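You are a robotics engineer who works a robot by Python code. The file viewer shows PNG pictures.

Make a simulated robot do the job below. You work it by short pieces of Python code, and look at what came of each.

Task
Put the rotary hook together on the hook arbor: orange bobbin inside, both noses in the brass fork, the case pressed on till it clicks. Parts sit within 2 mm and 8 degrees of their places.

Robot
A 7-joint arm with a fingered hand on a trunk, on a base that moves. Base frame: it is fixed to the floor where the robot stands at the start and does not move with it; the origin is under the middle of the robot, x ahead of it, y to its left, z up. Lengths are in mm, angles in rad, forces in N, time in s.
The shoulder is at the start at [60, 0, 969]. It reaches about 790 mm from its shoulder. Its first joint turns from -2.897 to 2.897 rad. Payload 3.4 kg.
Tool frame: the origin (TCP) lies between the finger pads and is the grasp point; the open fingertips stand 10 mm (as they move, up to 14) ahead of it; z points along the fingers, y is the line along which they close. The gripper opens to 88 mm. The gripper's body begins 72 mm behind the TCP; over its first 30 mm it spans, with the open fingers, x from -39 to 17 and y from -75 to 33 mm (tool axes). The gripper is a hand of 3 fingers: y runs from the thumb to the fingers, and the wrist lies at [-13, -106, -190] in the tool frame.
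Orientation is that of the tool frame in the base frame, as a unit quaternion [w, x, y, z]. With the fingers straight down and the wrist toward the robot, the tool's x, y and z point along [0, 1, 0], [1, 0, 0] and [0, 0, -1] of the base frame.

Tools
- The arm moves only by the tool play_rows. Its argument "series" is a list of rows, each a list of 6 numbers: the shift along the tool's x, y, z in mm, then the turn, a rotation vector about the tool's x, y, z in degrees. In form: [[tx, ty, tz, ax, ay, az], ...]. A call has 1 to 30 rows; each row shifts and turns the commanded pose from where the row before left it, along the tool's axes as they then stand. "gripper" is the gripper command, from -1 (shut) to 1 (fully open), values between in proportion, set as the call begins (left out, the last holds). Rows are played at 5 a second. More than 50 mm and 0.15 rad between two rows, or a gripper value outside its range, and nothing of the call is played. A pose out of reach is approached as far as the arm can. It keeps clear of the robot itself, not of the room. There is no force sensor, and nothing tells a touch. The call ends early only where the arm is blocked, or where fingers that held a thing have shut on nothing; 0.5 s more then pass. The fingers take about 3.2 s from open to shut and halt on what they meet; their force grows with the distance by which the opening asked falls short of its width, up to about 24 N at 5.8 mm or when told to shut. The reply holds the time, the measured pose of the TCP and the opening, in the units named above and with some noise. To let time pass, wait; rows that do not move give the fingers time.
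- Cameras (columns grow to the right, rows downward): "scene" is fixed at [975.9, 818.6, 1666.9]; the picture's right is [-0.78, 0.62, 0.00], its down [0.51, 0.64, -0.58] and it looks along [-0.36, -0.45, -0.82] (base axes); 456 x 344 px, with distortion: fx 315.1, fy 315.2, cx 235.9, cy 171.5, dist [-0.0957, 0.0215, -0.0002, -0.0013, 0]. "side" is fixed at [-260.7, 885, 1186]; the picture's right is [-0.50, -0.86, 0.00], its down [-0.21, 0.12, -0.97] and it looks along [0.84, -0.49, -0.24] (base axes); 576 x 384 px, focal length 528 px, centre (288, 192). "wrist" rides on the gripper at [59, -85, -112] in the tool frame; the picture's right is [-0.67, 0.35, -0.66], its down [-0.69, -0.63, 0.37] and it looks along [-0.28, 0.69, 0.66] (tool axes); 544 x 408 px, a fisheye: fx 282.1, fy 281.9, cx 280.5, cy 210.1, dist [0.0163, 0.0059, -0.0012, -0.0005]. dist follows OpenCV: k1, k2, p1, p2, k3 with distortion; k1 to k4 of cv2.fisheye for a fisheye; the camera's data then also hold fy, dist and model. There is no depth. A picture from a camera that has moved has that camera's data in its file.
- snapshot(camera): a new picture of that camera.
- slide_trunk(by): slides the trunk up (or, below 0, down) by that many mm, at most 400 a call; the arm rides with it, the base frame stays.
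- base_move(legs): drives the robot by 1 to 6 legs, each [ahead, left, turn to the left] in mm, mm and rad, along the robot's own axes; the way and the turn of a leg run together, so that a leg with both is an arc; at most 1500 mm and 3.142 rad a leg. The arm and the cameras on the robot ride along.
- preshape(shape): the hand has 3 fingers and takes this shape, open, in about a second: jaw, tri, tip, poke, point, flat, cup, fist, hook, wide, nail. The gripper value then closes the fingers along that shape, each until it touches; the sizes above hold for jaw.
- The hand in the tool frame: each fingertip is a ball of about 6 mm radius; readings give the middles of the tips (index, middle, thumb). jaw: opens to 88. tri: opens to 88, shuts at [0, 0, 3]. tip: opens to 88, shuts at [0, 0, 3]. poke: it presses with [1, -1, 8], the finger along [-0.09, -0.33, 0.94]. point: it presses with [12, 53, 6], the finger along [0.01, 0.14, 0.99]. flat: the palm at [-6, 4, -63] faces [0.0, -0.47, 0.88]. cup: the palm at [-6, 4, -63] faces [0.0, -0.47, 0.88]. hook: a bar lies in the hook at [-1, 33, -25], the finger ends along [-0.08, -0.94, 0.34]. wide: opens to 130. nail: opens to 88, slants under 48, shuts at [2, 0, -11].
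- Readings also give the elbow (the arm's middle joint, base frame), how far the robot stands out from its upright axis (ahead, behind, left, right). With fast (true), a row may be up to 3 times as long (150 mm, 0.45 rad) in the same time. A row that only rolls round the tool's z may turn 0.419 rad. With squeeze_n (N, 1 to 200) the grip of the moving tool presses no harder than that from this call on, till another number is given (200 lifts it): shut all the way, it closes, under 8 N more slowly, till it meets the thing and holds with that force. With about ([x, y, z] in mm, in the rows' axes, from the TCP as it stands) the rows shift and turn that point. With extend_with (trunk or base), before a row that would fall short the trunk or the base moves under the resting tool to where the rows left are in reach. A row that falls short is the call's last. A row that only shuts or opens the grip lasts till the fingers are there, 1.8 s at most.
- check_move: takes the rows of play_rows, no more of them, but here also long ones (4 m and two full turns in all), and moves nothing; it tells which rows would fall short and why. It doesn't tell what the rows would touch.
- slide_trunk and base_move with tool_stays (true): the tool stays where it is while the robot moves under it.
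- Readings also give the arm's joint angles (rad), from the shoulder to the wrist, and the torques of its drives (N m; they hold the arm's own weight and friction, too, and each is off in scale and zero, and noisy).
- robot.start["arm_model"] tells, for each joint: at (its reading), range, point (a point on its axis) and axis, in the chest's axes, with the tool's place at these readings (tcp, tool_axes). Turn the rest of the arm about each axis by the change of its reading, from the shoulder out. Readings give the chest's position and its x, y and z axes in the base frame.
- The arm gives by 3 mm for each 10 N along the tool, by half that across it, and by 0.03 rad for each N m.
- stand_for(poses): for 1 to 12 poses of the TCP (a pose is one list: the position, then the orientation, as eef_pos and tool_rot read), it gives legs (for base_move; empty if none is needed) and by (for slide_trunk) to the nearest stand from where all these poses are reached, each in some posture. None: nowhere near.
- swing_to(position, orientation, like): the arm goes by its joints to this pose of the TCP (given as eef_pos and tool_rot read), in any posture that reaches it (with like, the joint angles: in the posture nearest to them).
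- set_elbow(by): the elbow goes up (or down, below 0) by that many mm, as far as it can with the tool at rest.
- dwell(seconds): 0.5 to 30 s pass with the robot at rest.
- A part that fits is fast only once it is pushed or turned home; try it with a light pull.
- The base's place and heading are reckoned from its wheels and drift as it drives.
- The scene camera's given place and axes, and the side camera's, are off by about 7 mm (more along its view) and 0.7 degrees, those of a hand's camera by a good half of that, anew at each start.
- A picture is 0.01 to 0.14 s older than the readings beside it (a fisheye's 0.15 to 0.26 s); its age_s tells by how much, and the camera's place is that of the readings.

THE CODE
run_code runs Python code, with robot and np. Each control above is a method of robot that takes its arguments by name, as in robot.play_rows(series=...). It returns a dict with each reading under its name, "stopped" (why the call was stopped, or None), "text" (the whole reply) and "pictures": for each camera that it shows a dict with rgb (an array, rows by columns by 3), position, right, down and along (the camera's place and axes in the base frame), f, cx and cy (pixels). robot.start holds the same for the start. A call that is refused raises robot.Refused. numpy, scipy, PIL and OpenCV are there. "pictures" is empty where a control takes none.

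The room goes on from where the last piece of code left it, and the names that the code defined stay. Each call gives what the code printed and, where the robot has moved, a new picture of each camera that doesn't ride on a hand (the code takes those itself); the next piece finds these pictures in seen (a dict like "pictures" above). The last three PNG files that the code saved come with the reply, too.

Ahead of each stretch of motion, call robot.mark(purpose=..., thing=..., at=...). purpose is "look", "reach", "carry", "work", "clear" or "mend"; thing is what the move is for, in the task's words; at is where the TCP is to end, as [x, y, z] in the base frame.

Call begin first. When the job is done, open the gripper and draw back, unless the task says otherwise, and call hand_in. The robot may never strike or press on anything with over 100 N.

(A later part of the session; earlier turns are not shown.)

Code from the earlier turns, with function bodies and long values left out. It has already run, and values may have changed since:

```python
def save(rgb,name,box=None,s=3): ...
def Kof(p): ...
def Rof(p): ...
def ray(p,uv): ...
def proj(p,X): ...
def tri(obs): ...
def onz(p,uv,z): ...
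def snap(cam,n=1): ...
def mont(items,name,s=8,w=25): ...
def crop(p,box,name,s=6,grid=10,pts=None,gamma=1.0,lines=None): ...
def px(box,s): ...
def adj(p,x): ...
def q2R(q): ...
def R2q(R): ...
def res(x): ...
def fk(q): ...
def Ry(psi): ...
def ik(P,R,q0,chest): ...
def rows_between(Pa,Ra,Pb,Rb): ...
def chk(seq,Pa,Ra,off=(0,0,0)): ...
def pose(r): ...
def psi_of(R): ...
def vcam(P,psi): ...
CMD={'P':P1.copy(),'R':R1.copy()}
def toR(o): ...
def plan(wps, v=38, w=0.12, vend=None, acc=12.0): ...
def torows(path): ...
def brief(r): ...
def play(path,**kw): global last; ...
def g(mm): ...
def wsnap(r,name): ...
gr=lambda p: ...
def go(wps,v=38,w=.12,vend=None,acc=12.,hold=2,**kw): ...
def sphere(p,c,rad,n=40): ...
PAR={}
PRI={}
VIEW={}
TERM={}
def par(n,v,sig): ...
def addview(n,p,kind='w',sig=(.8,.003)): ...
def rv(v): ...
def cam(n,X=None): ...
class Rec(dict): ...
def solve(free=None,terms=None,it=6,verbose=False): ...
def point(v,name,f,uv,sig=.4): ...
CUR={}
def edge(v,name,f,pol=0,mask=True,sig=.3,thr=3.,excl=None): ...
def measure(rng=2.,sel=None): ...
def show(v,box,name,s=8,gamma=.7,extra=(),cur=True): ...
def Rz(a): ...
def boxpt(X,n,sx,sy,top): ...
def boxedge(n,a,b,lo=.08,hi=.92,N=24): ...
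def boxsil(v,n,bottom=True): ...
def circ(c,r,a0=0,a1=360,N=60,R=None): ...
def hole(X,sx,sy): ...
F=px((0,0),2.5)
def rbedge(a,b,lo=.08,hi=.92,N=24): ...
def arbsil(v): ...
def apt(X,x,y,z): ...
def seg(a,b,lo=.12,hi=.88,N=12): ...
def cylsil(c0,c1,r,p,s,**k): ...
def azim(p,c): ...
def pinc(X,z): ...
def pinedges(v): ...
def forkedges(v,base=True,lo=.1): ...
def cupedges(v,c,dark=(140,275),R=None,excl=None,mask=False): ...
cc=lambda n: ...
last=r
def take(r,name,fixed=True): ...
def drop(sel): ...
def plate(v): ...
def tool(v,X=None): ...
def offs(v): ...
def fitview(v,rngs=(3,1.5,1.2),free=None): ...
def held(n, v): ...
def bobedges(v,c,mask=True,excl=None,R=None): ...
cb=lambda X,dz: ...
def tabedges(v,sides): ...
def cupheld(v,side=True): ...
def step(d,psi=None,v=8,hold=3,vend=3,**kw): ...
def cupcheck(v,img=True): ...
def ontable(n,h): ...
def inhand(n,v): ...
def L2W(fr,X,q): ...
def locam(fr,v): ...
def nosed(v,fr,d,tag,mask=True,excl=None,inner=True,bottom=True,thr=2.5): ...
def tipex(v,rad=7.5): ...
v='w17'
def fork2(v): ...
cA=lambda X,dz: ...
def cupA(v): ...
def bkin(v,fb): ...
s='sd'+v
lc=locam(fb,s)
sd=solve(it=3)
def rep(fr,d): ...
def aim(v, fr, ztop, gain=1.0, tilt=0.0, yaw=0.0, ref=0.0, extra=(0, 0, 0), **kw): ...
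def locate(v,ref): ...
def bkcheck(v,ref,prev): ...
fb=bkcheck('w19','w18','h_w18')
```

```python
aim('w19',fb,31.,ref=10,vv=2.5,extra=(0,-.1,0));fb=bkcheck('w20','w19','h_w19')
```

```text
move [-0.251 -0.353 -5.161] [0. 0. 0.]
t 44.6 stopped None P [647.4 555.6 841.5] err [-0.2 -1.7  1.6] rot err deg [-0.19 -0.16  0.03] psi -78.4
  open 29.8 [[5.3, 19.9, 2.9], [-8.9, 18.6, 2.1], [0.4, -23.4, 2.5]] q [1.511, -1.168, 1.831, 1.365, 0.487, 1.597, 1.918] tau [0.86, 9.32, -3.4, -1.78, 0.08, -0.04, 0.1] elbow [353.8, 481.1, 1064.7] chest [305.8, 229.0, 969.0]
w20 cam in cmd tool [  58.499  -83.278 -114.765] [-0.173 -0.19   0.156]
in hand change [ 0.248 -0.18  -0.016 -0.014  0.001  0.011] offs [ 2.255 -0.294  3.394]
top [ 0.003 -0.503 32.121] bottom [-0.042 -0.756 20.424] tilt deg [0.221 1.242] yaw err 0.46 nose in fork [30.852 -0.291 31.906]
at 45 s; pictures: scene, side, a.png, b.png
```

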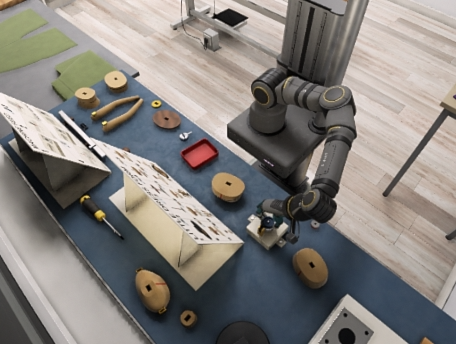

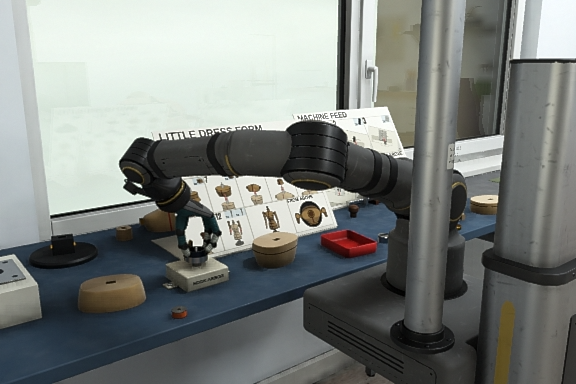

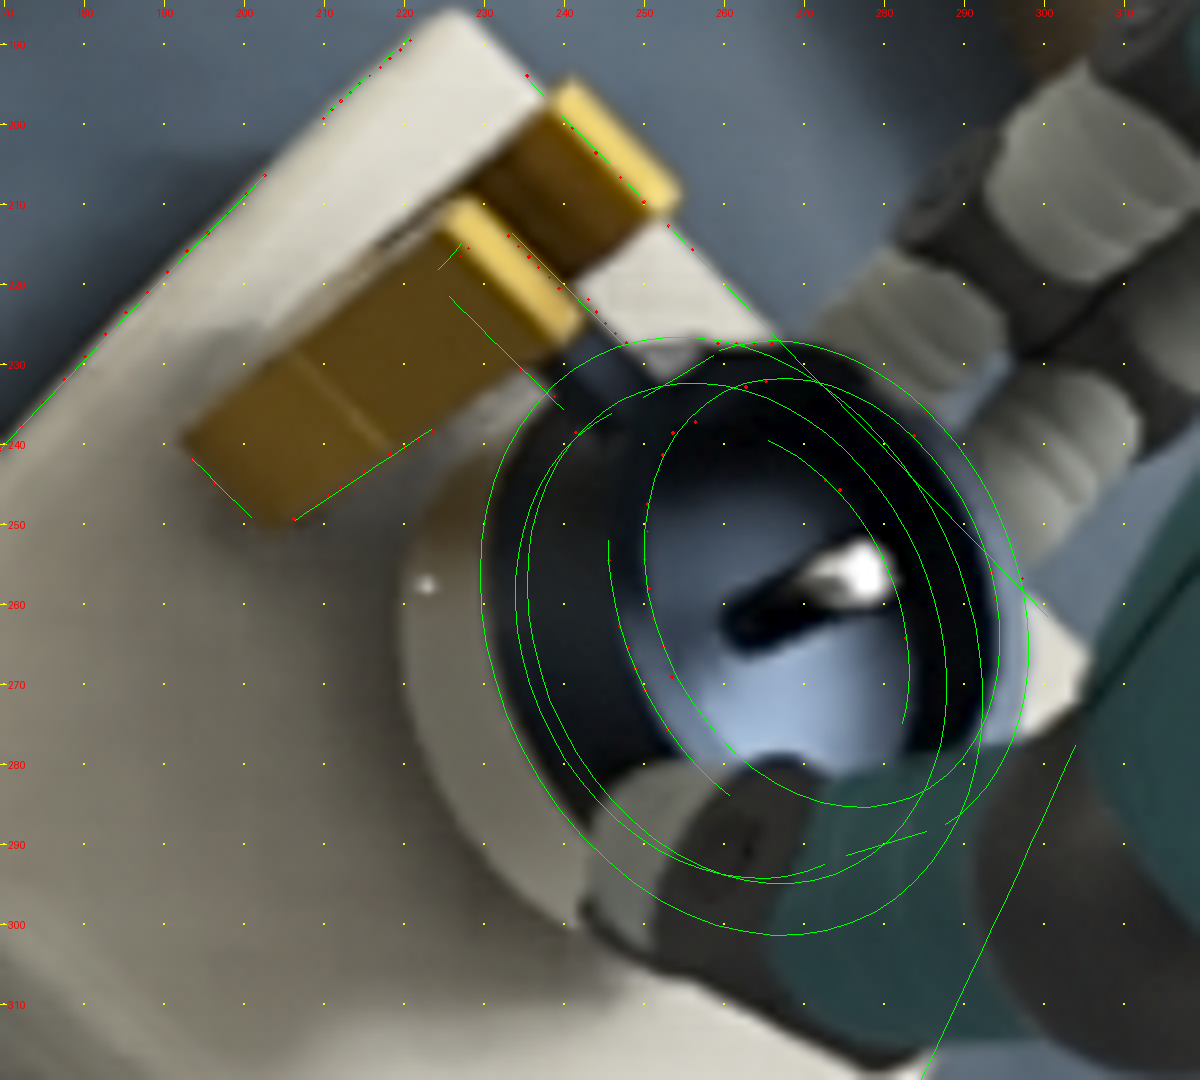

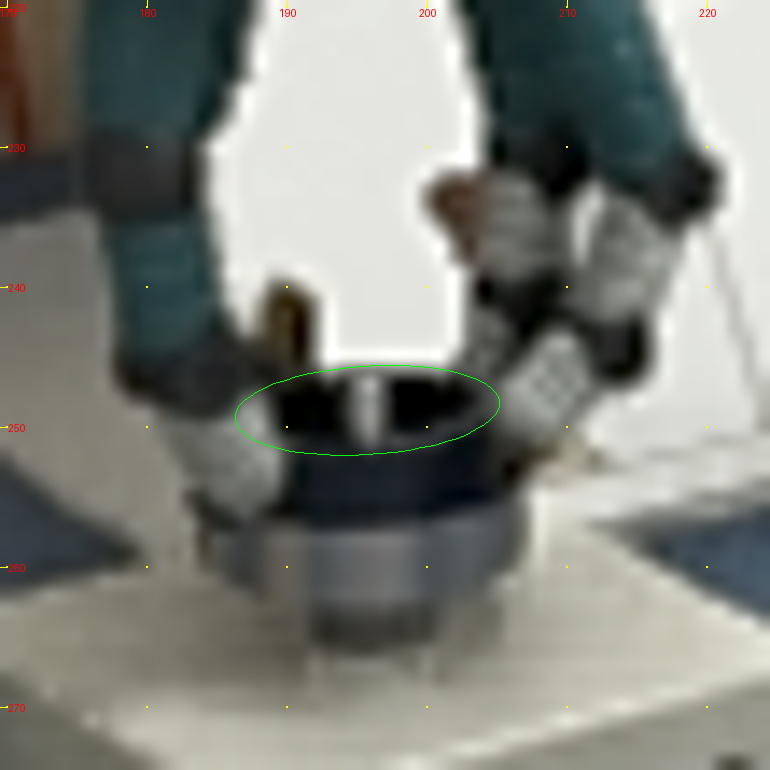

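```python
robot.mark(purpose='clear',thing='hook basket with nose',at=[float(v) for v in CMD['P']])
r=play([(CMD['P'],CMD['R'])]*2,gripper=g(44))
v='w21';take(r,v);locate(v,'w20')
def onarb(n):
    return lambda X:(pinc(X,0)+X[n][:3],rv([X[n][3],X[n][4],0])@Rz(X['arb'][2]+X[n][5]))
par('bkA',[0,0,26.3,0,0,0],[.4,.4,2,.03,.03,.03]);fbA=onarb('bkA')
show(v,(170,185,320,320),'a.png',8,.6,extra=[circ(cA(PAR,0),22),circ(fbA(PAR)[0],17.9),circ(fbA(PAR)[0],15.2)],cur=False);show('sd'+v,(170,220,225,275),'b.png',14,.7,extra=[circ(fbA(PAR)[0],17.9)])
```

```text
t 46.0 stopped None P [647.7 554.3 840.7] err [ 0.1 -3.   0.8] rot err deg [-0.1   0.08  0.04] psi -78.4
  open 44.6 [[4.6, 28.2, 2.3], [-8.8, 28.7, 2.3], [-0.1, -28.9, 1.9]] q [1.511, -1.169, 1.833, 1.368, 0.489, 1.593, 1.918] tau [0.82, 10.6, -4.45, -1.82, -0.41, 0.06, 0.15] elbow [347.9, 482.2, 1062.8] chest [305.9, 229.3, 969.0]
w21 cam in cmd tool [  59.389  -81.769 -114.024] [-0.117 -0.033  0.052]
at 46 s; pictures: scene, side, a.png, b.png
```

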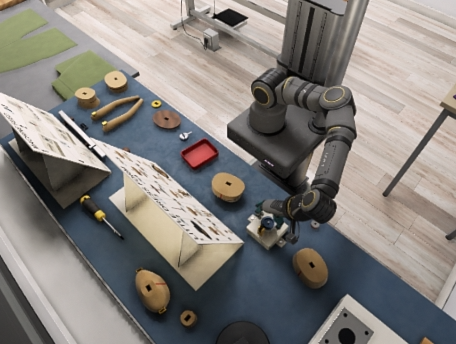

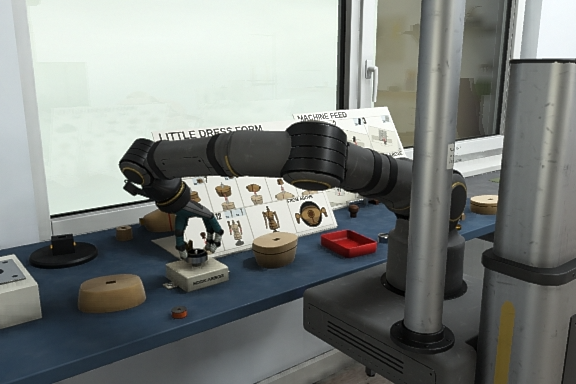

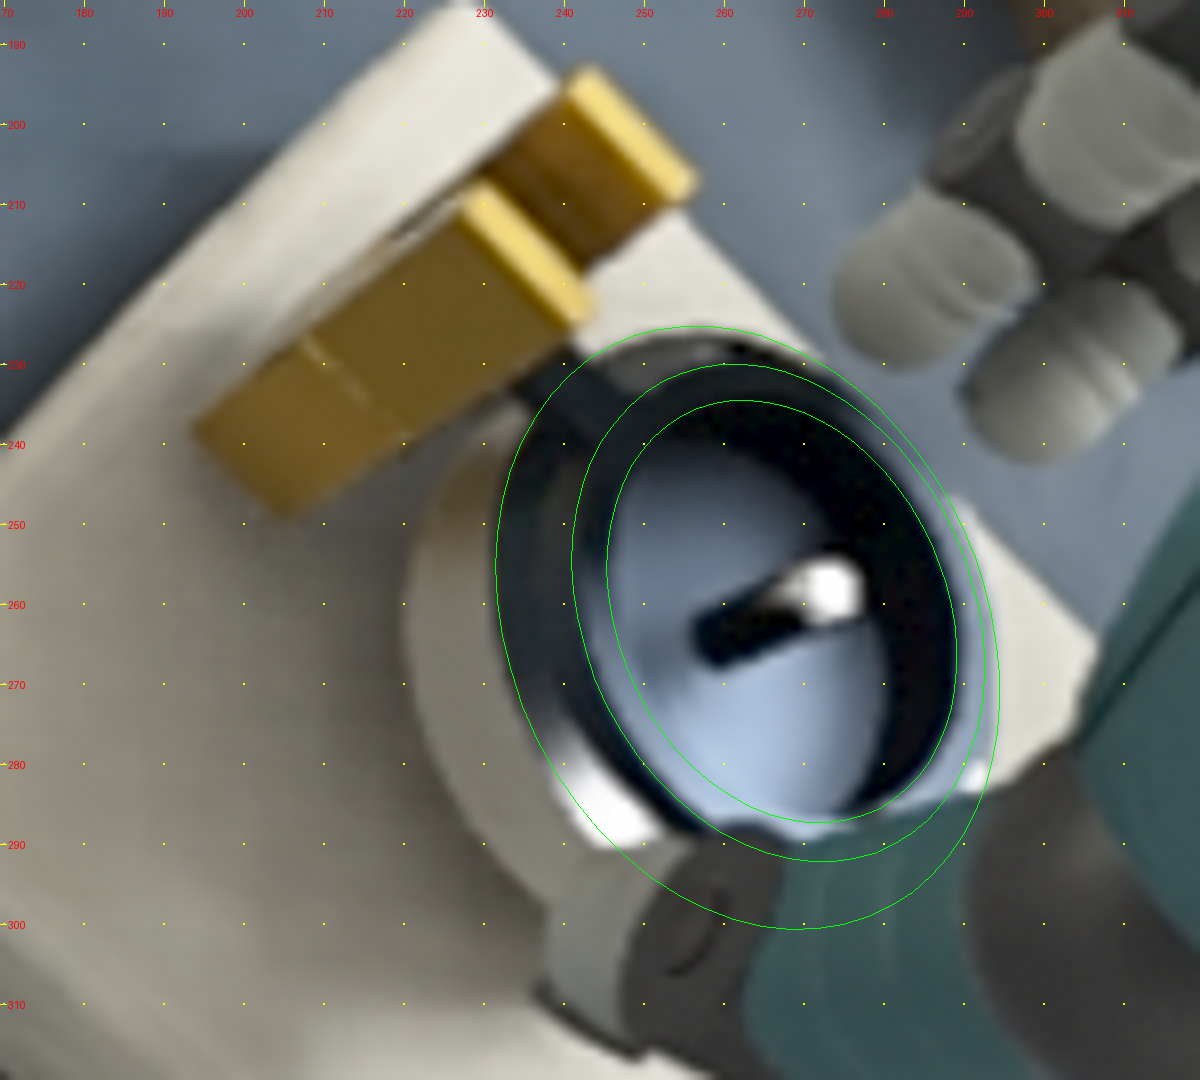

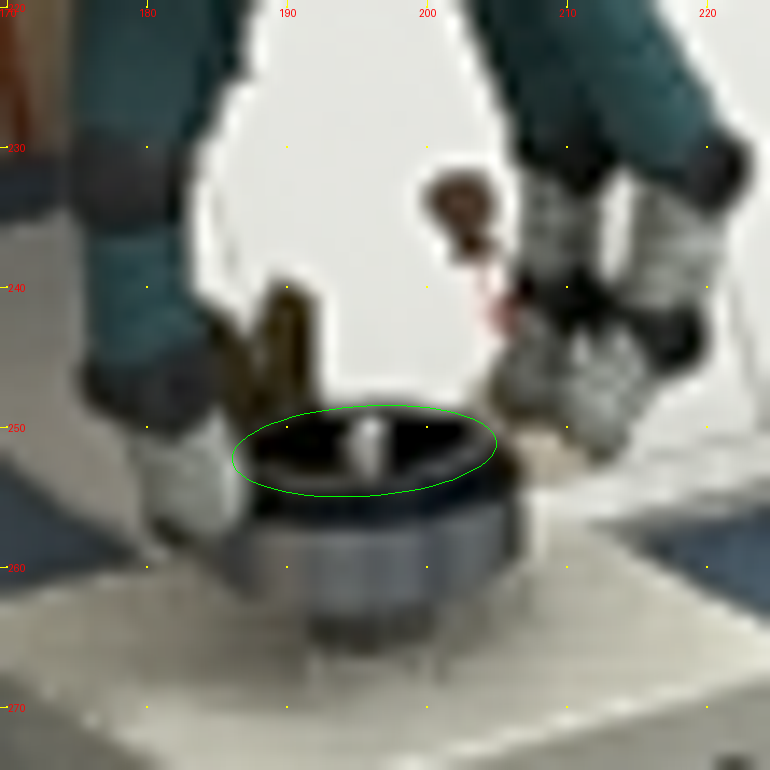

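```python
v='w21';ex=tipex(v,6.5)+[(228,222,17)]
nosed(v,fbA,'bkd','bk',excl=ex,mask=False,bottom=False);drop(lambda k:k[0]==v and k[1] in('bko','bks1','bks-1','bkn1','bkne'));bkin(v,fbA)
par('post',[2.3,3.],[.5,2])
def postedges(v,fr):
    lc=locam(fr,v);az=np.degrees(np.arctan2(lc[1],lc[0]))
    for s_ in(-1,1): edge(v,f'posts{s_}',lambda X,p,s_=s_:cylsil(L2W(fr,X,[0,0,-X['bkf'][0]]),L2W(fr,X,[0,0,-2]),X['post'][0],p,s_,N=6),mask=False)
    edge(v,'postb',lambda X,p:L2W(fr,X,circ([0,0,-X['bkf'][0]],X['post'][0],az-80,az+80,10)),mask=False)
postedges(v,fbA);postedges('w17',inhand('bkh2','w17'));drop(lambda k:k[1]=='postt')
point(v,'postt',lambda X:L2W(fbA,X,[0,0,X['post'][1]]),(273.2,258.2),.5)
cupA(v);drop(lambda k:k[1] in('cAi',) or (k[0] in('w19','w20') and k[1][:3]=='bkn' and k[1]!='bkno'))
az=azim(cam(v),cA(PAR,0));edge(v,'cAf',lambda X,p,az=az:circ(cA(X,0),X['cupd'][0],az+120,az+270,30),mask=False)
for u in('w17','w21'):
    az=azim(cam(u),cA(PAR,0));edge(u,'cAo',lambda X,p,az=az:circ(cA(X,-X['cupk'][2]),X['cupk'][0],az-35,az+30,20),thr=4,mask=False,excl=tipex(u))
for rng in(2,1.2): measure(rng,lambda k:k[0] in('w17','w21'));sd=solve(it=3)
for k in['cupd','cupk','cupA','bkd','bkf','bkA','post','bob0','bobd']: print(k,PAR[k],sd[k])
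G1=np.array([-.2,.8,-.8]);tgt=cb(PAR,0)-Ry(-75)@G1;print(tgt,offs('w21'))
o=np.array([2,0,2.]);P=CMD['P'].copy()
robot.mark(purpose='reach',thing='orange bobbin',at=[float(x) for x in tgt])
wps=[(P+[0,0,28],CMD['R']),((600,588,880),-76),(tgt-o+[5,-3,50],-75),(tgt-o+[0,0,22],-75)]
print(robot.check_move(series=torows(plan(wps,v=32)))['text'])
r=go(wps,v=32,acc=10,vend=7,hold=3)
v='w22';take(r,v);PRI['v_'+v]=(PAR['v_w21'].copy(),np.array([1.2]*3+[.003]*3));PAR['v_'+v]=PAR['v_w21'].copy()
bobedges(v,cb,excl=tipex(v),mask=False);arbsil(v);tabedges(v,[1]);fitview(v,(4,2,1.2),free=['v_'+v])
P,R=tool(v);print(offs(v),R.T@(cb(PAR,0)-P)-G1)
save(VIEW[v]['rgb'],'a.png',None,2.5);show(v,(190,190,330,330),'b.png',7,.7)
```

```text
cupd [22.007 18.419 21.678  8.108 11.229] [0.058 0.053 0.307 0.048 0.1  ]
cupk [22.159 18.451 -0.141] [0.089 0.092 0.121]
cupA [-0.172 -0.072 23.369] [0.136 0.197 0.283]
bkd [17.969 15.192 11.659 33.926  2.429  3.275  0.01 ] [0.064 0.055 0.104 0.129 0.124 0.335 0.049]
bkf [10.041  2.4  ] [0.117 0.5  ]
bkA [ 0.052 -0.169 27.654 -0.002  0.009 -0.022] [0.165 0.327 0.426 0.006 0.007 0.016]
post [2.479 3.289] [0.052 0.401]
bob0 [523.366 636.59 ] [0.377 0.359]
bobd [12.639 10.306  2.775] [0.033 0.145 0.05 ]
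[523.353 637.414 791.766] [ 2.416 -0.279  1.737]
every row is in reach
fingertips at the last pose, as now bent (base frame): [[534.0, 609.0, 810.0], [520.0, 605.0, 810.0], [514.0, 663.0, 811.0]]
t 48.7 stopped None P [520.1 635.4 812.5] err [-1.3 -2.   0.7] rot err deg [0.   0.   0.17] psi -74.8
  open 44.5 [[4.6, 28.2, 2.3], [-8.7, 28.3, 3.0], [-0.1, -28.9, 1.9]] q [1.344, -1.189, 1.984, 1.204, 0.531, 1.737, 2.196] tau [0.71, 10.85, -4.14, -1.91, -0.38, 0.07, 0.1] elbow [307.6, 479.0, 1051.8] chest [306.0, 228.6, 968.7]
w22 cam in cmd tool [  56.64   -82.539 -113.234] [ 0.008 -0.093  0.24 ]
[ 1.435 -0.497  1.507] [ 0.58  -0.305 21.508]
at 49 s; pictures: scene, side, a.png, b.png
```

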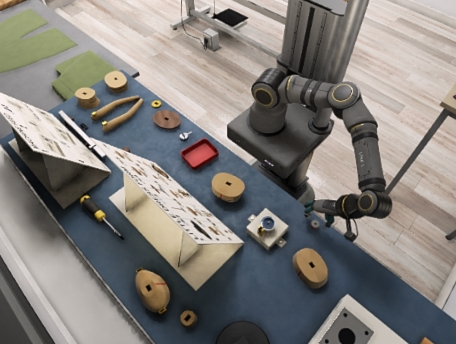

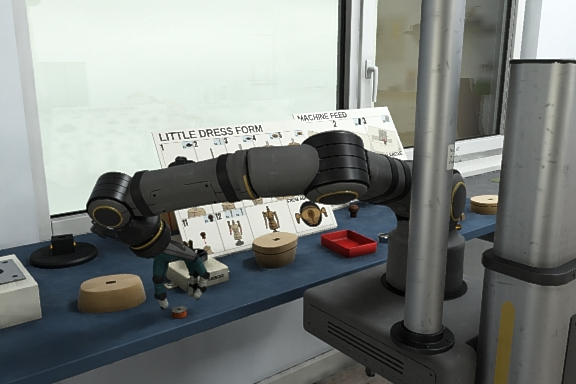

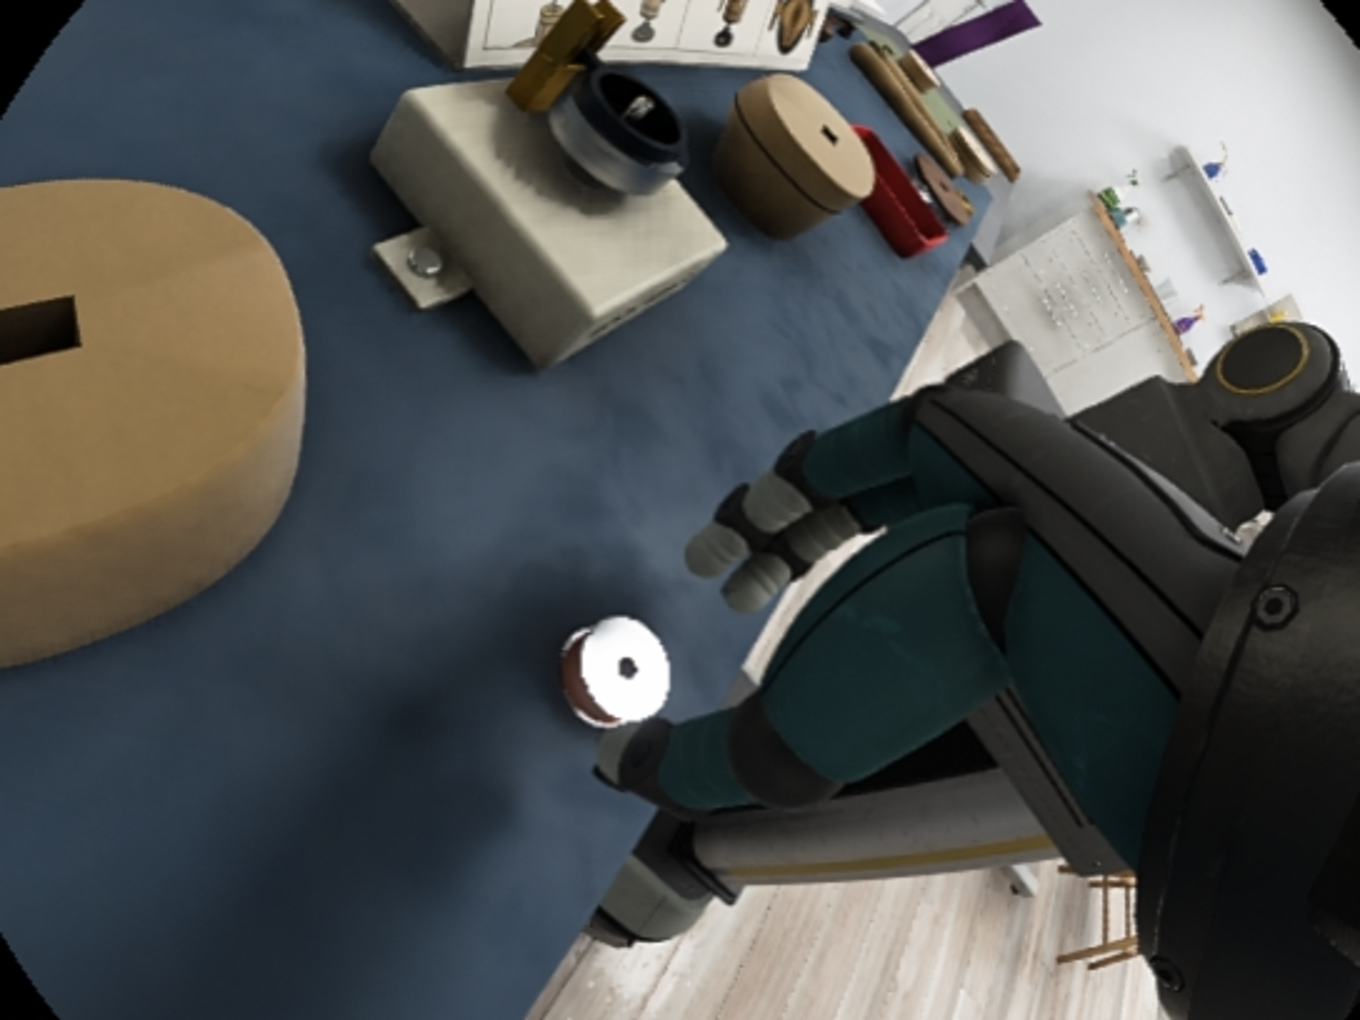

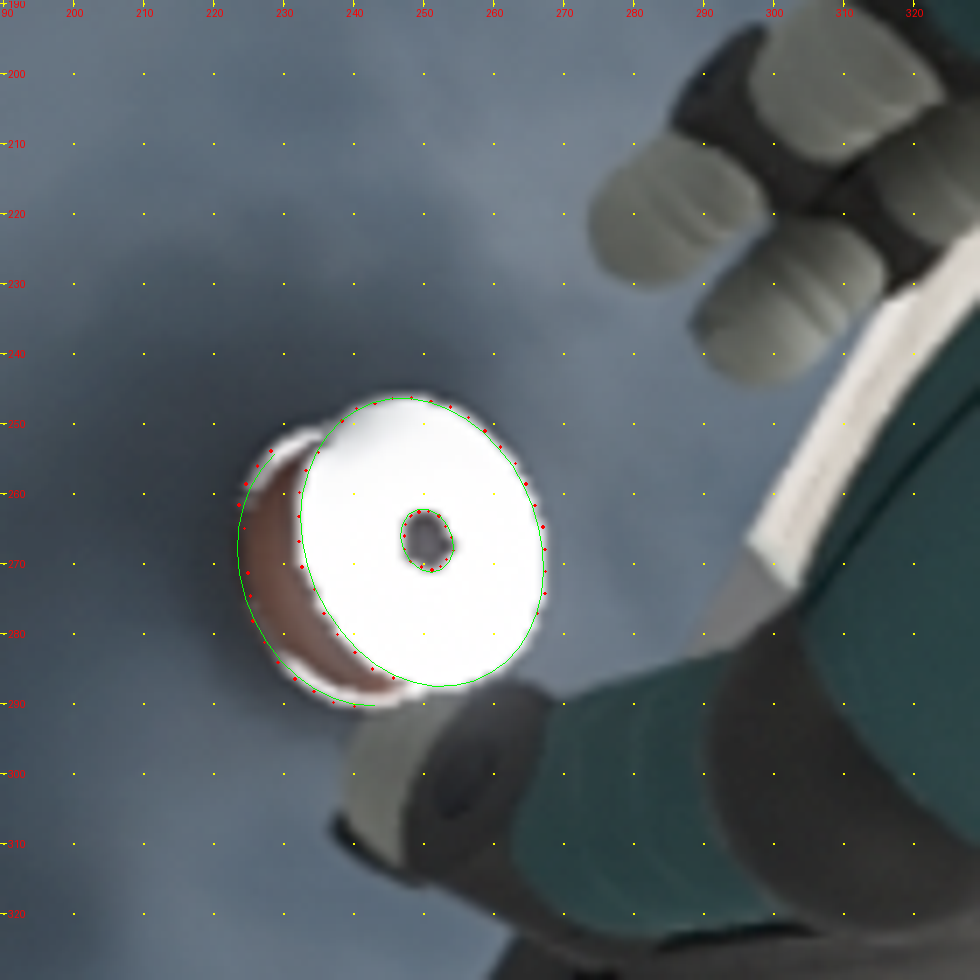

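```python
v='w22';az=azim(cam(v),cA(PAR,0));VIEW[v]['excl']=[(248,50,32),(220,25,22)]
edge(v,'cAb',lambda X,p,az=az:circ(cA(X,X['cupd'][4]),X['cupd'][0],az-80,az+80,30),thr=3)
edge(v,'cAo',lambda X,p,az=az:circ(cA(X,1),X['cupd'][0],az-70,az+10,20),thr=3,sig=1.5)
for s_ in(-1,1): edge(v,f'cAs{s_}',lambda X,p,s_=s_:cylsil(cA(X,0),cA(X,11),X['cupd'][0],p,s_,N=6),thr=3)
edge(v,'bki',lambda X,p:L2W(fbA,X,circ([0,0,0],X['bkd'][1],N=50)),mask=False,thr=2);azl=az-7.8
edge(v,'bko',lambda X,p,az=azl:L2W(fbA,X,circ([0,0,0],X['bkd'][0],az+90,az+230,30)),mask=False,thr=2)
edge(v,'hubb',lambda X,p,az=az:circ(cA(X,X['cupd'][2]),X['hub'][0],az-50,az+50,12),mask=False,thr=2,sig=1)
for k in list(CUR):
    if k[0]==v and k[1][:2]=='cA': CUR[k]['mask']=False
forkedges(v);CUR.pop((v,'forkv1'))
for k in list(CUR):
    if k[0]==v and k[1][:4]=='fork': CUR[k]['mask']=False
point(v,'wood1',lambda X:X['p_wood1'],F(829,134),.6)
for rng in(2,1.2): measure(rng,lambda k:k[0]==v);sd=solve(it=3)
for k in['zt','arb','rb','cupd','cupk','cupA','hub','bkd','bkf','bkA','post','bob0','bobd','pin']: print(k,PAR[k],sd[k])
show(v,(190,0,300,100),'a.png',11,.6);crop(cam(v),(190,0,300,100),'b.png',11,gamma=.6,grid=0);show('sd'+v,(140,255,220,330),'c.png',10,.7,extra=[circ(cb(PAR,0),12.6)])
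P,R=tool(v);print(offs(v),R.T@(cb(PAR,0)-P)-G1)
```

```text
zt [782.033] [0.359]
arb [650.302 556.949   0.136  44.966  45.    811.244] [0.263 0.262 0.001 0.087 2.    0.358]
rb [2.555] [0.199]
cupd [21.963 18.383 22.098  8.109 11.29 ] [0.051 0.048 0.272 0.048 0.09 ]
cupk [22.127 18.436 -0.138] [0.086 0.09  0.121]
cupA [-0.143 -0.003 23.379] [0.115 0.133 0.154]
hub [10.192] [0.494]
bkd [17.969 15.182 11.651 33.918  2.43   3.273  0.01 ] [0.058 0.047 0.102 0.124 0.124 0.335 0.049]
bkf [9.958 2.4  ] [0.108 0.5  ]
bkA [ 0.157  0.107 27.962  0.008  0.009 -0.021] [0.121 0.151 0.138 0.004 0.004 0.015]
post [2.48  3.198] [0.052 0.394]
bob0 [523.259 636.778] [0.356 0.336]
bobd [12.682 10.572  2.731] [0.031 0.123 0.044]
pin [ 3.539 10.933  2.669] [0.08  0.678 0.38 ]
[ 1.331 -0.287  1.528] [ 0.608 -0.312 21.49 ]
at 49 s; pictures: a.png, b.png, c.png
```

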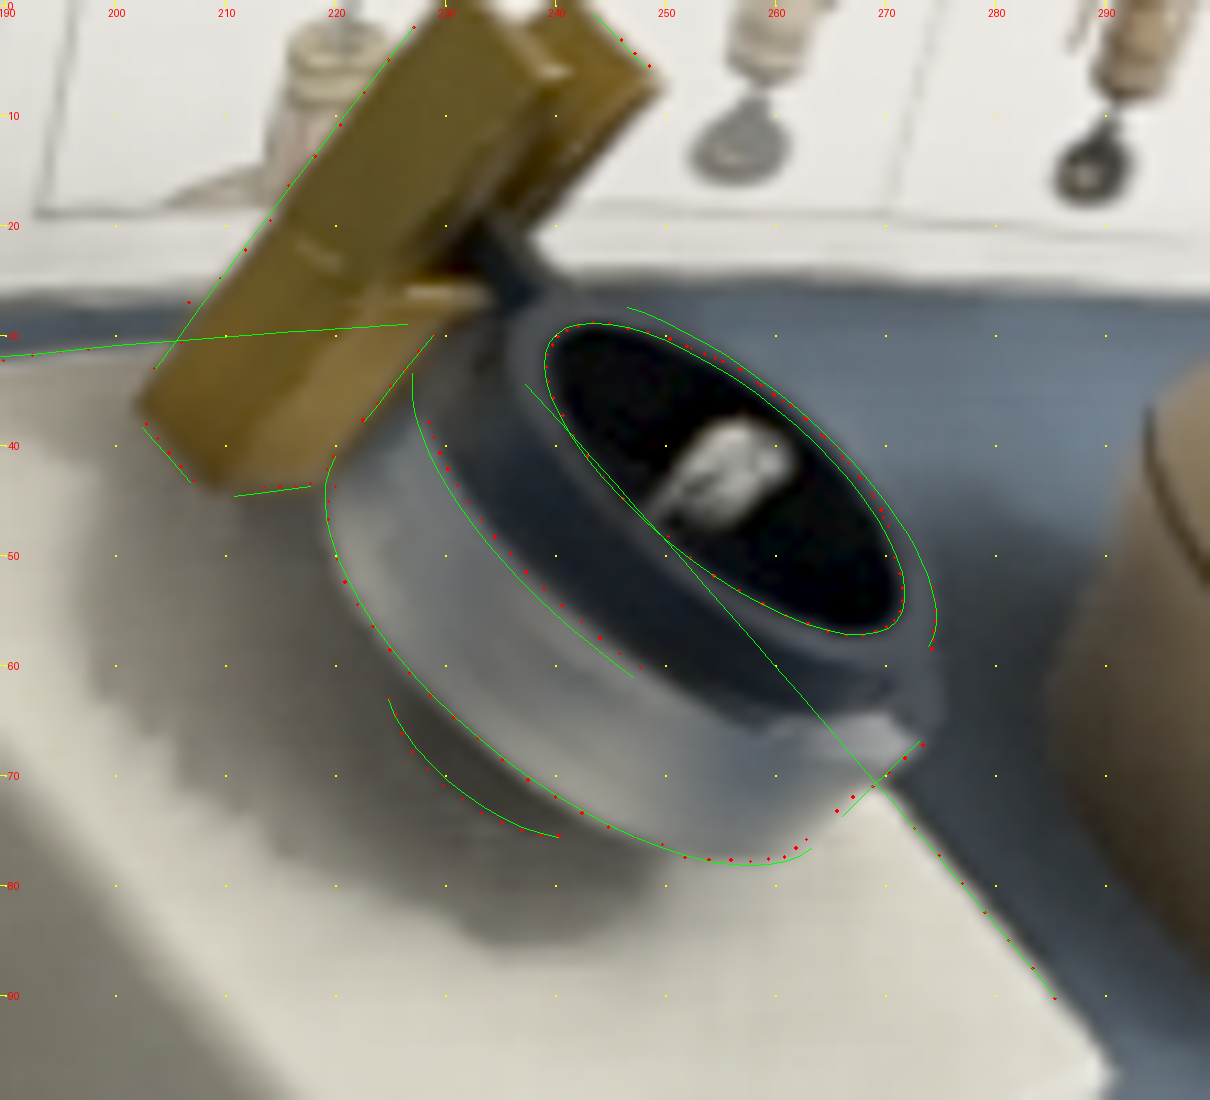

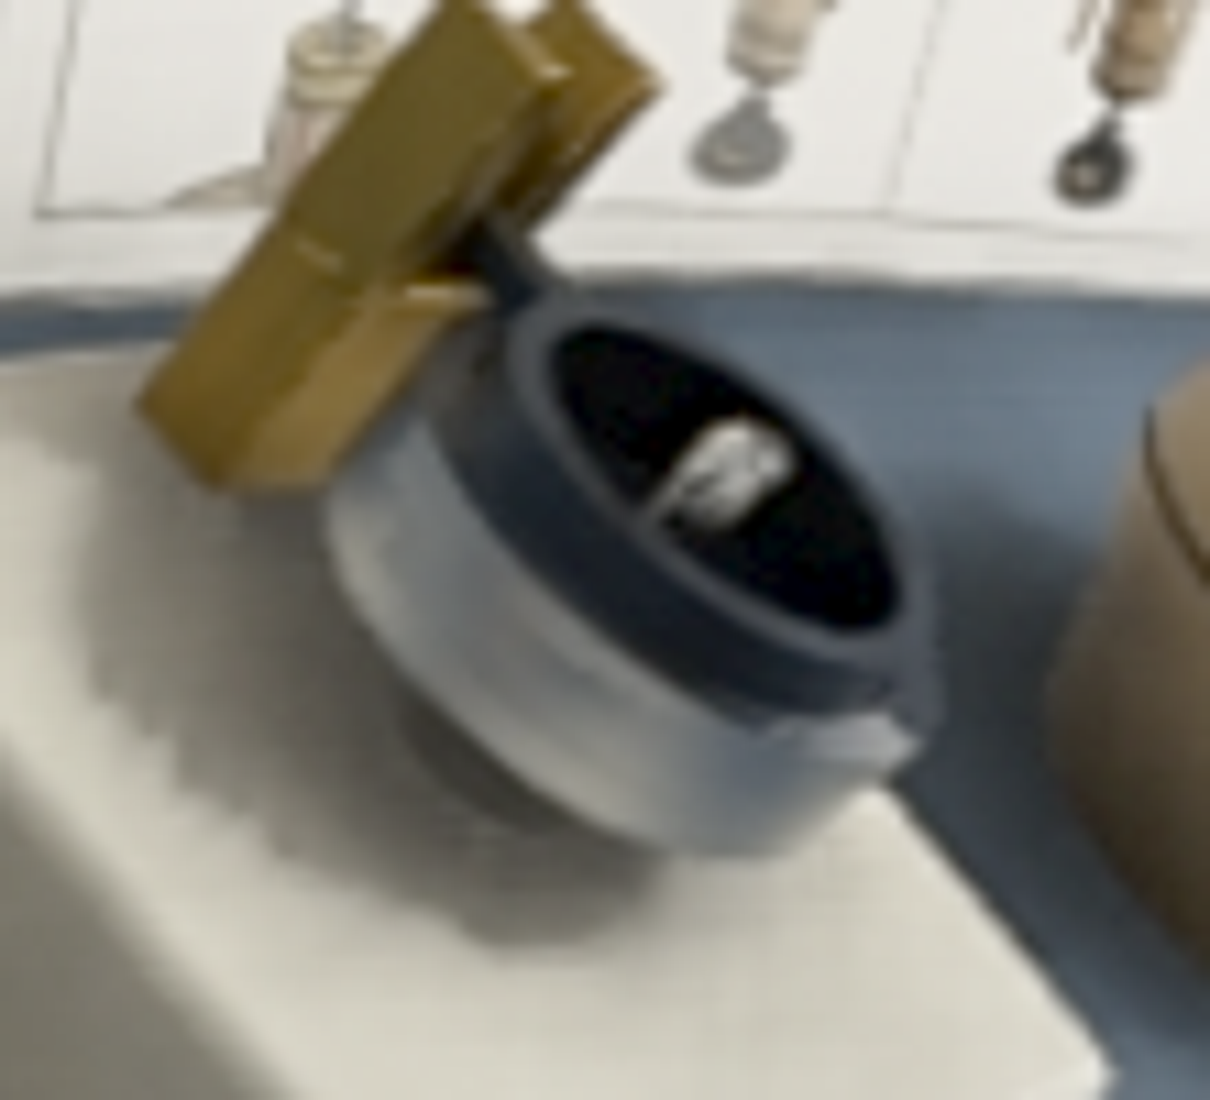

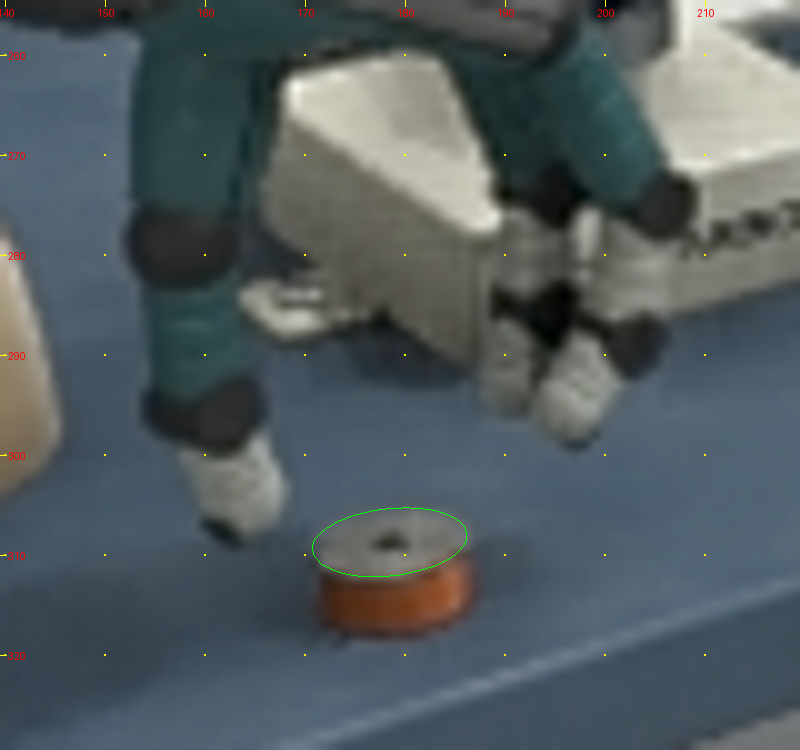

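```python
G1=np.array([-.4,.8,-.4]);P,R=tool('w22');e=R.T@(cb(PAR,0)-P)-G1
step(CMD['R']@e,v=9,hold=3,gripper=g(37))
def bobloc(v,ref,c=cb):
    take(last,v);PRI['v_'+v]=(PAR['v_'+ref].copy(),np.array([1.2]*3+[.002]*3));PAR['v_'+v]=PAR['v_'+ref].copy()
    VIEW[v]['excl']=[tuple(proj(cam(v),cA(PAR,5)))+(34,),tuple(proj(cam(v),apt(PAR,31,0,12)))+(20,)]
    arbsil(v);tabedges(v,[1])
    if c: bobedges(v,c,excl=tipex(v),mask=False)
    fitview(v,(3,2,1.2),free=['v_'+v])
v='w23';bobloc(v,'w22');P,R=tool(v);e=R.T@(cb(PAR,0)-P)-G1;print(offs(v),e)
def bobhand(v,prev,sig):
    n='h_'+v;par(n,prev,sig);fr=inhand(n,v)
    az=locam(fr,v);az=np.degrees(np.arctan2(az[1],az[0]));ex=tipex(v,6)
    edge(v,'hbo',lambda X,p:L2W(fr,X,circ([0,0,0],X['bobd'][0],N=48)),mask=False,excl=ex[6:],thr=3);edge(v,'hbh',lambda X,p:L2W(fr,X,circ([0,0,0],X['bobd'][2],N=16)),mask=False,thr=3)
    edge(v,'hbb',lambda X,p:L2W(fr,X,circ([0,0,-X['bobd'][1]],X['bobd'][0],az-85,az+85,24)),mask=False,excl=ex,thr=3,sig=.5)
    return n,fr
if abs(e[0])<1.3 and abs(e[1])<2.5 and -1.3<e[2]<.7:
    r=play([(CMD['P'],CMD['R'])]*4,gripper=-1,squeeze_n=8)
    v='w24';bobloc(v,'w23',None);n,fo=bobhand(v,np.r_[e+G1,0,0,0],[2,2,.5,.04,.04,.001]);fitview(v,(4,2,1.2),free=[n]);print(PAR[n],fo(PAR)[0],cb(PAR,0))
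show(v,(210,200,330,320),'a.png',8,.7);show('sd'+v,(140,265,220,330),'b.png',10,.7)
```

```text
t 50.2 stopped None P [520.9 634.9 791.1] err [-1.2 -3.   0.4] rot err deg [0.   0.   0.17] psi -74.8
  open 37.4 [[4.7, 25.3, 2.2], [-8.9, 24.9, 1.9], [0.1, -25.1, 3.7]] q [1.349, -1.223, 2.0, 1.21, 0.555, 1.702, 2.203] tau [0.77, 11.11, -3.84, -2.24, -0.35, 0.16, 0.16] elbow [309.0, 481.4, 1043.7] chest [306.0, 228.6, 968.7]
w23 cam in cmd tool [  56.682  -82.31  -114.524] [-0.082 -0.181  0.212]
[ 2.091 -0.624  2.583] [-0.592 -0.526  1.051]
at 50 s; pictures: scene, side, a.png, b.png
```

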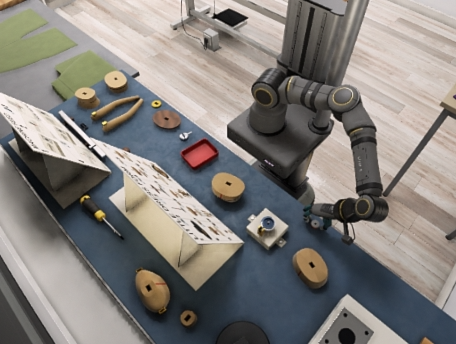

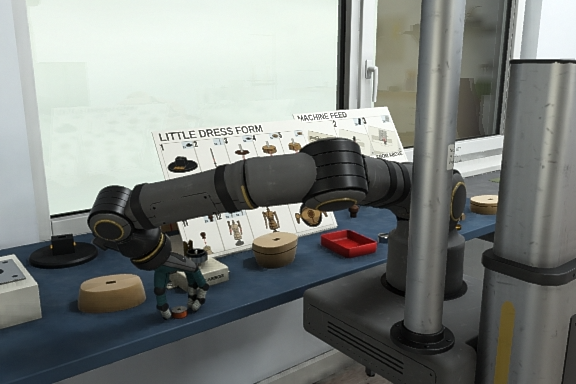

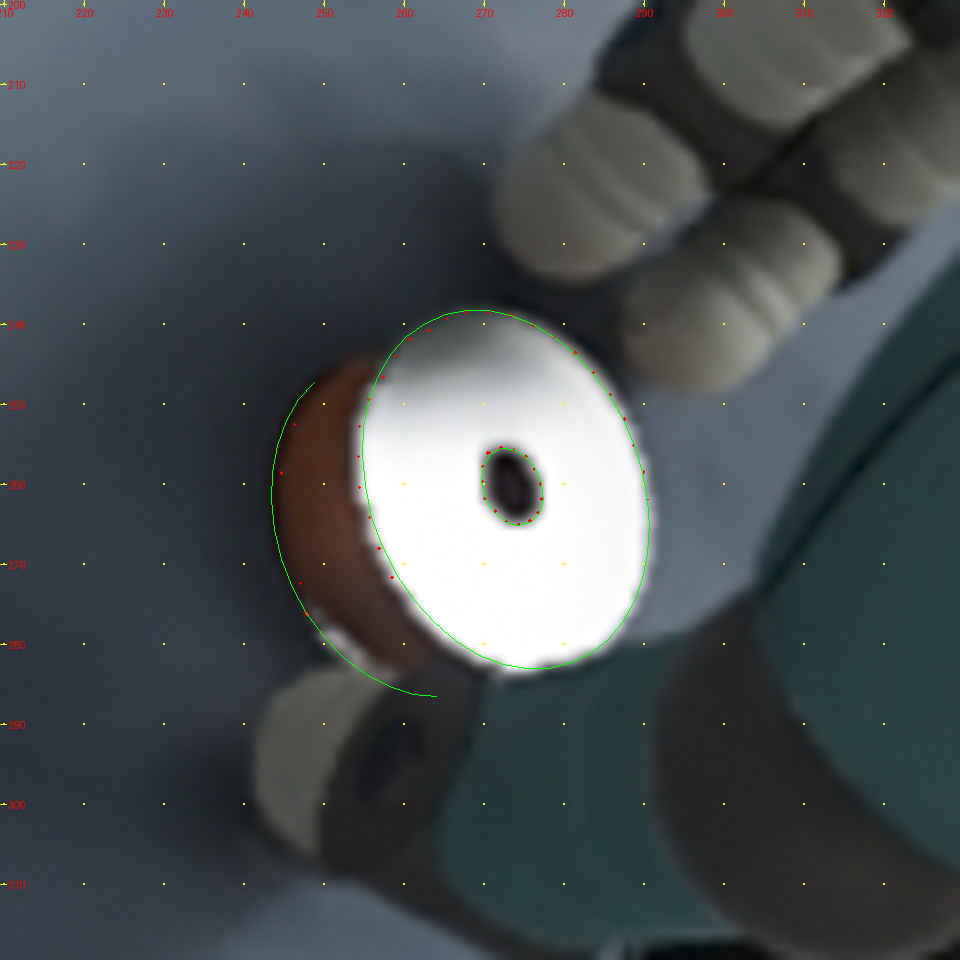

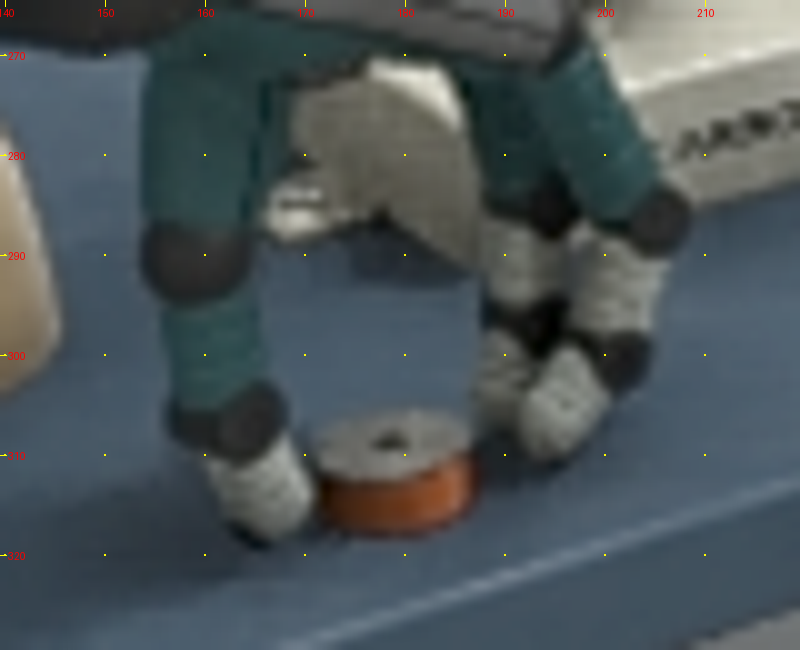

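```python
step(CMD['R']@[-.3,0,1.4],v=4,hold=5,gripper=-1,squeeze_n=6)
v='w24';bobloc(v,'w23',None);P,R=tool(v);n,fo=bobhand(v,np.r_[R.T@(cb(PAR,0)-P),0,0,0],[2,2,.3,.04,.04,.001]);fitview(v,(4,2,1.2),free=[n]);print(PAR[n],fo(PAR)[0],cb(PAR,0),offs(v))
show(v,(210,200,330,320),'a.png',8,.7);show('sd'+v,(140,265,220,330),'b.png',10,.7)
```

```text
t 51.8 stopped None P [522.1 635.9 790.6] err [ 0.3 -1.9  1.3] rot err deg [0.   0.   0.17] psi -74.8
  open 19.2 [[4.4, 14.9, 4.3], [-9.5, 14.8, 3.4], [-0.3, -16.8, 1.7]] q [1.351, -1.227, 2.002, 1.208, 0.557, 1.7, 2.204] tau [0.67, 11.31, -3.71, -1.73, -0.35, 0.17, 0.13] elbow [307.5, 482.3, 1042.7] chest [306.0, 228.6, 968.7]
w24 cam in cmd tool [  57.722  -81.594 -115.124] [-0.004 -0.157  0.247]
[-2.035  1.957 -0.186  0.007 -0.043 -0.   ] [522.578 635.178 792.428] [523.259 636.778 792.605] [ 2.266 -0.246  2.977]
at 52 s; pictures: scene, side, a.png, b.png
```

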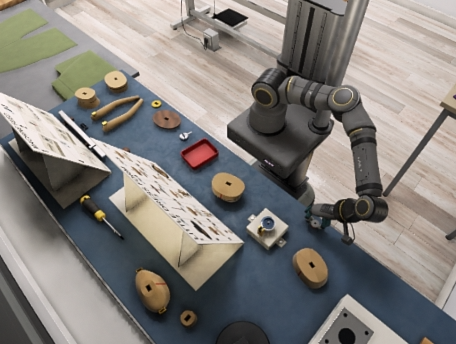

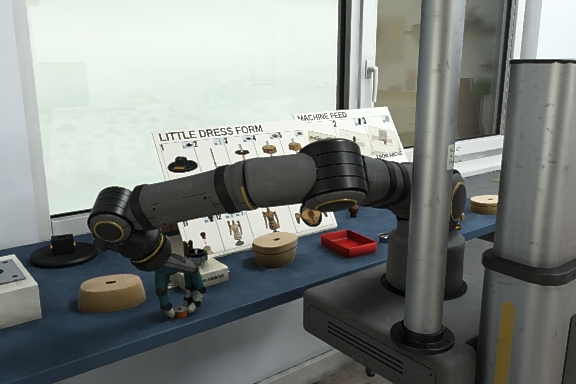

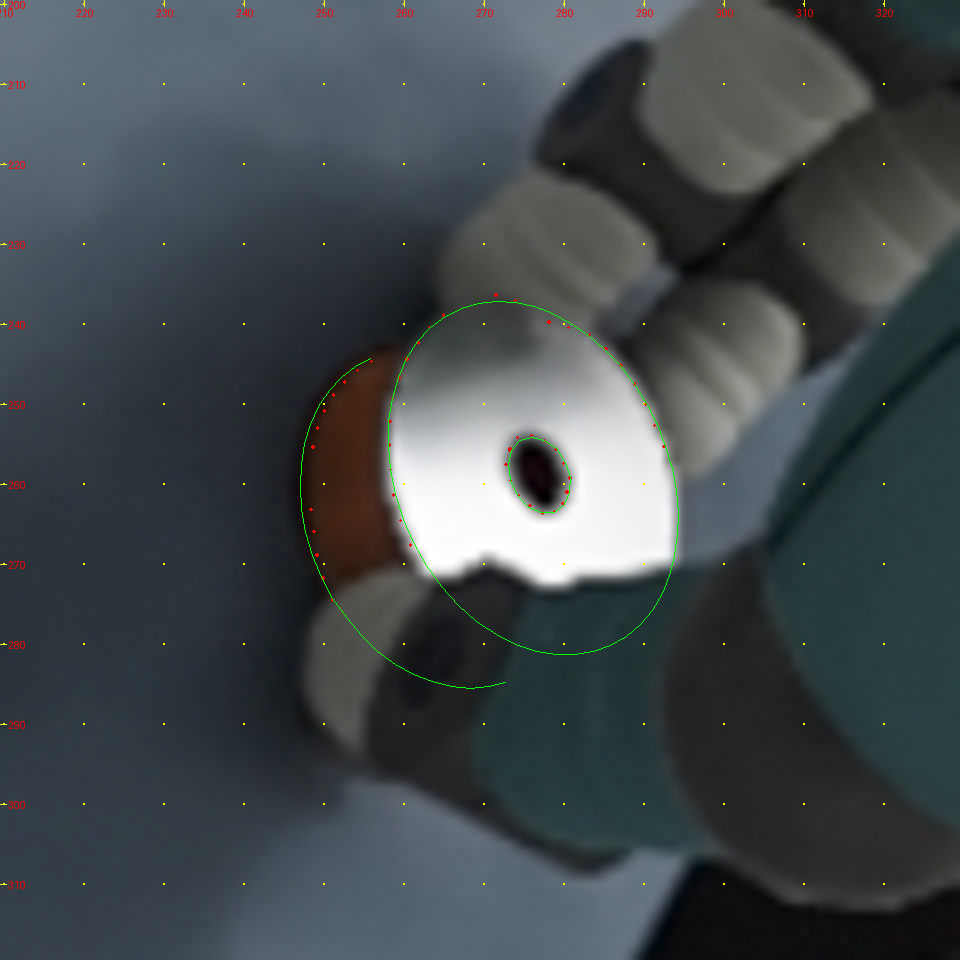

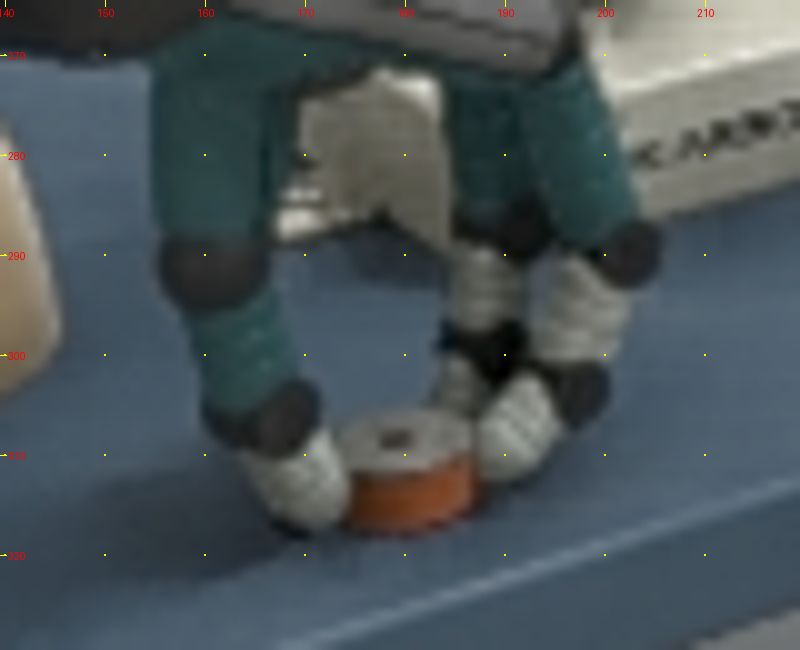

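```python
drop(lambda k:k==('w24','hbb'));PRI['h_w24'][1][3:5]=.01;fitview('w24',(1.2,),free=['h_w24']);print(PAR['h_w24'])
o=np.array([2.3,0,2.5]);tgt=pinc(PAR,51)-Ry(-75)@PAR['h_w24'][:3]-o;P=CMD['P'].copy()
robot.mark(purpose='carry',thing='orange bobbin',at=[float(x) for x in pinc(PAR,37)])
r=go([(P+[1,0,35],-75),((575,605,868),-75),(tgt+[-12,7,10],-75),(tgt,-75)],v=30,acc=10,vend=6,hold=3)
def bobcheck(v,ref,prev,sig=[.7,.7,.3,.04,.04,.001]):
    take(last,v);locate(v,ref);n,fo=bobhand(v,PAR[prev],sig);CUR[(v,'hbb')]['sig']=1.;fitview(v,(2.5,1.2),free=[n])
    c,R=fo(PAR);pt=L2W(fbA,PAR,[0,0,3]);o=np.r_[pt[:2],PAR['arb'][5]]
    print('in hand',PAR[n],'offs',offs(v));print('top',c-o,'bottom',c-10.8*R[:,2]-o,'tilt',np.degrees(R[:2,2]))
    ex=[L2W(fbA,PAR,circ([0,0,0],15.2)),L2W(fbA,PAR,circ([0,0,3.2],2)),L2W(fbA,PAR,circ([0,0,-10],2.5))]
    show(v,(170,185,320,320),'a.png',8,.7,extra=ex);show('sd'+v,(170,220,225,275),'b.png',14,.7,extra=[L2W(fo,PAR,circ([0,0,0],12.7)),L2W(fo,PAR,circ([0,0,-10.8],12.7)),ex[1]])
    return fo
fo=bobcheck('w25','w18','h_w24')
```

```text
[-1.758  1.691 -0.415 -0.005 -0.004  0.   ]
t 54.5 stopped None P [648.8 558.4 859.8] err [-0.5 -0.8  0.5] rot err deg [0.   0.   0.17] psi -74.8
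  open 18.5 [[5.4, 13.4, 2.4], [-9.3, 13.9, 3.0], [0.1, -16.6, 3.3]] q [1.536, -1.08, 1.883, 1.346, 0.396, 1.597, 1.876] tau [0.74, 10.05, -4.09, -2.47, -0.4, 0.09, 0.16] elbow [357.2, 474.1, 1082.8] chest [306.2, 228.5, 969.0]
w25 cam in cmd tool [  58.608  -82.769 -113.771] [0.056 0.008 0.273]
in hand [-2.162  1.492 -0.312 -0.014 -0.035  0.   ] offs [ 2.508 -0.222  1.85 ]
top [-0.41  -0.222 50.259] bottom [-0.777 -0.485 39.469] tilt [1.946 1.397]
at 55 s; pictures: scene, side, a.png, b.png
```

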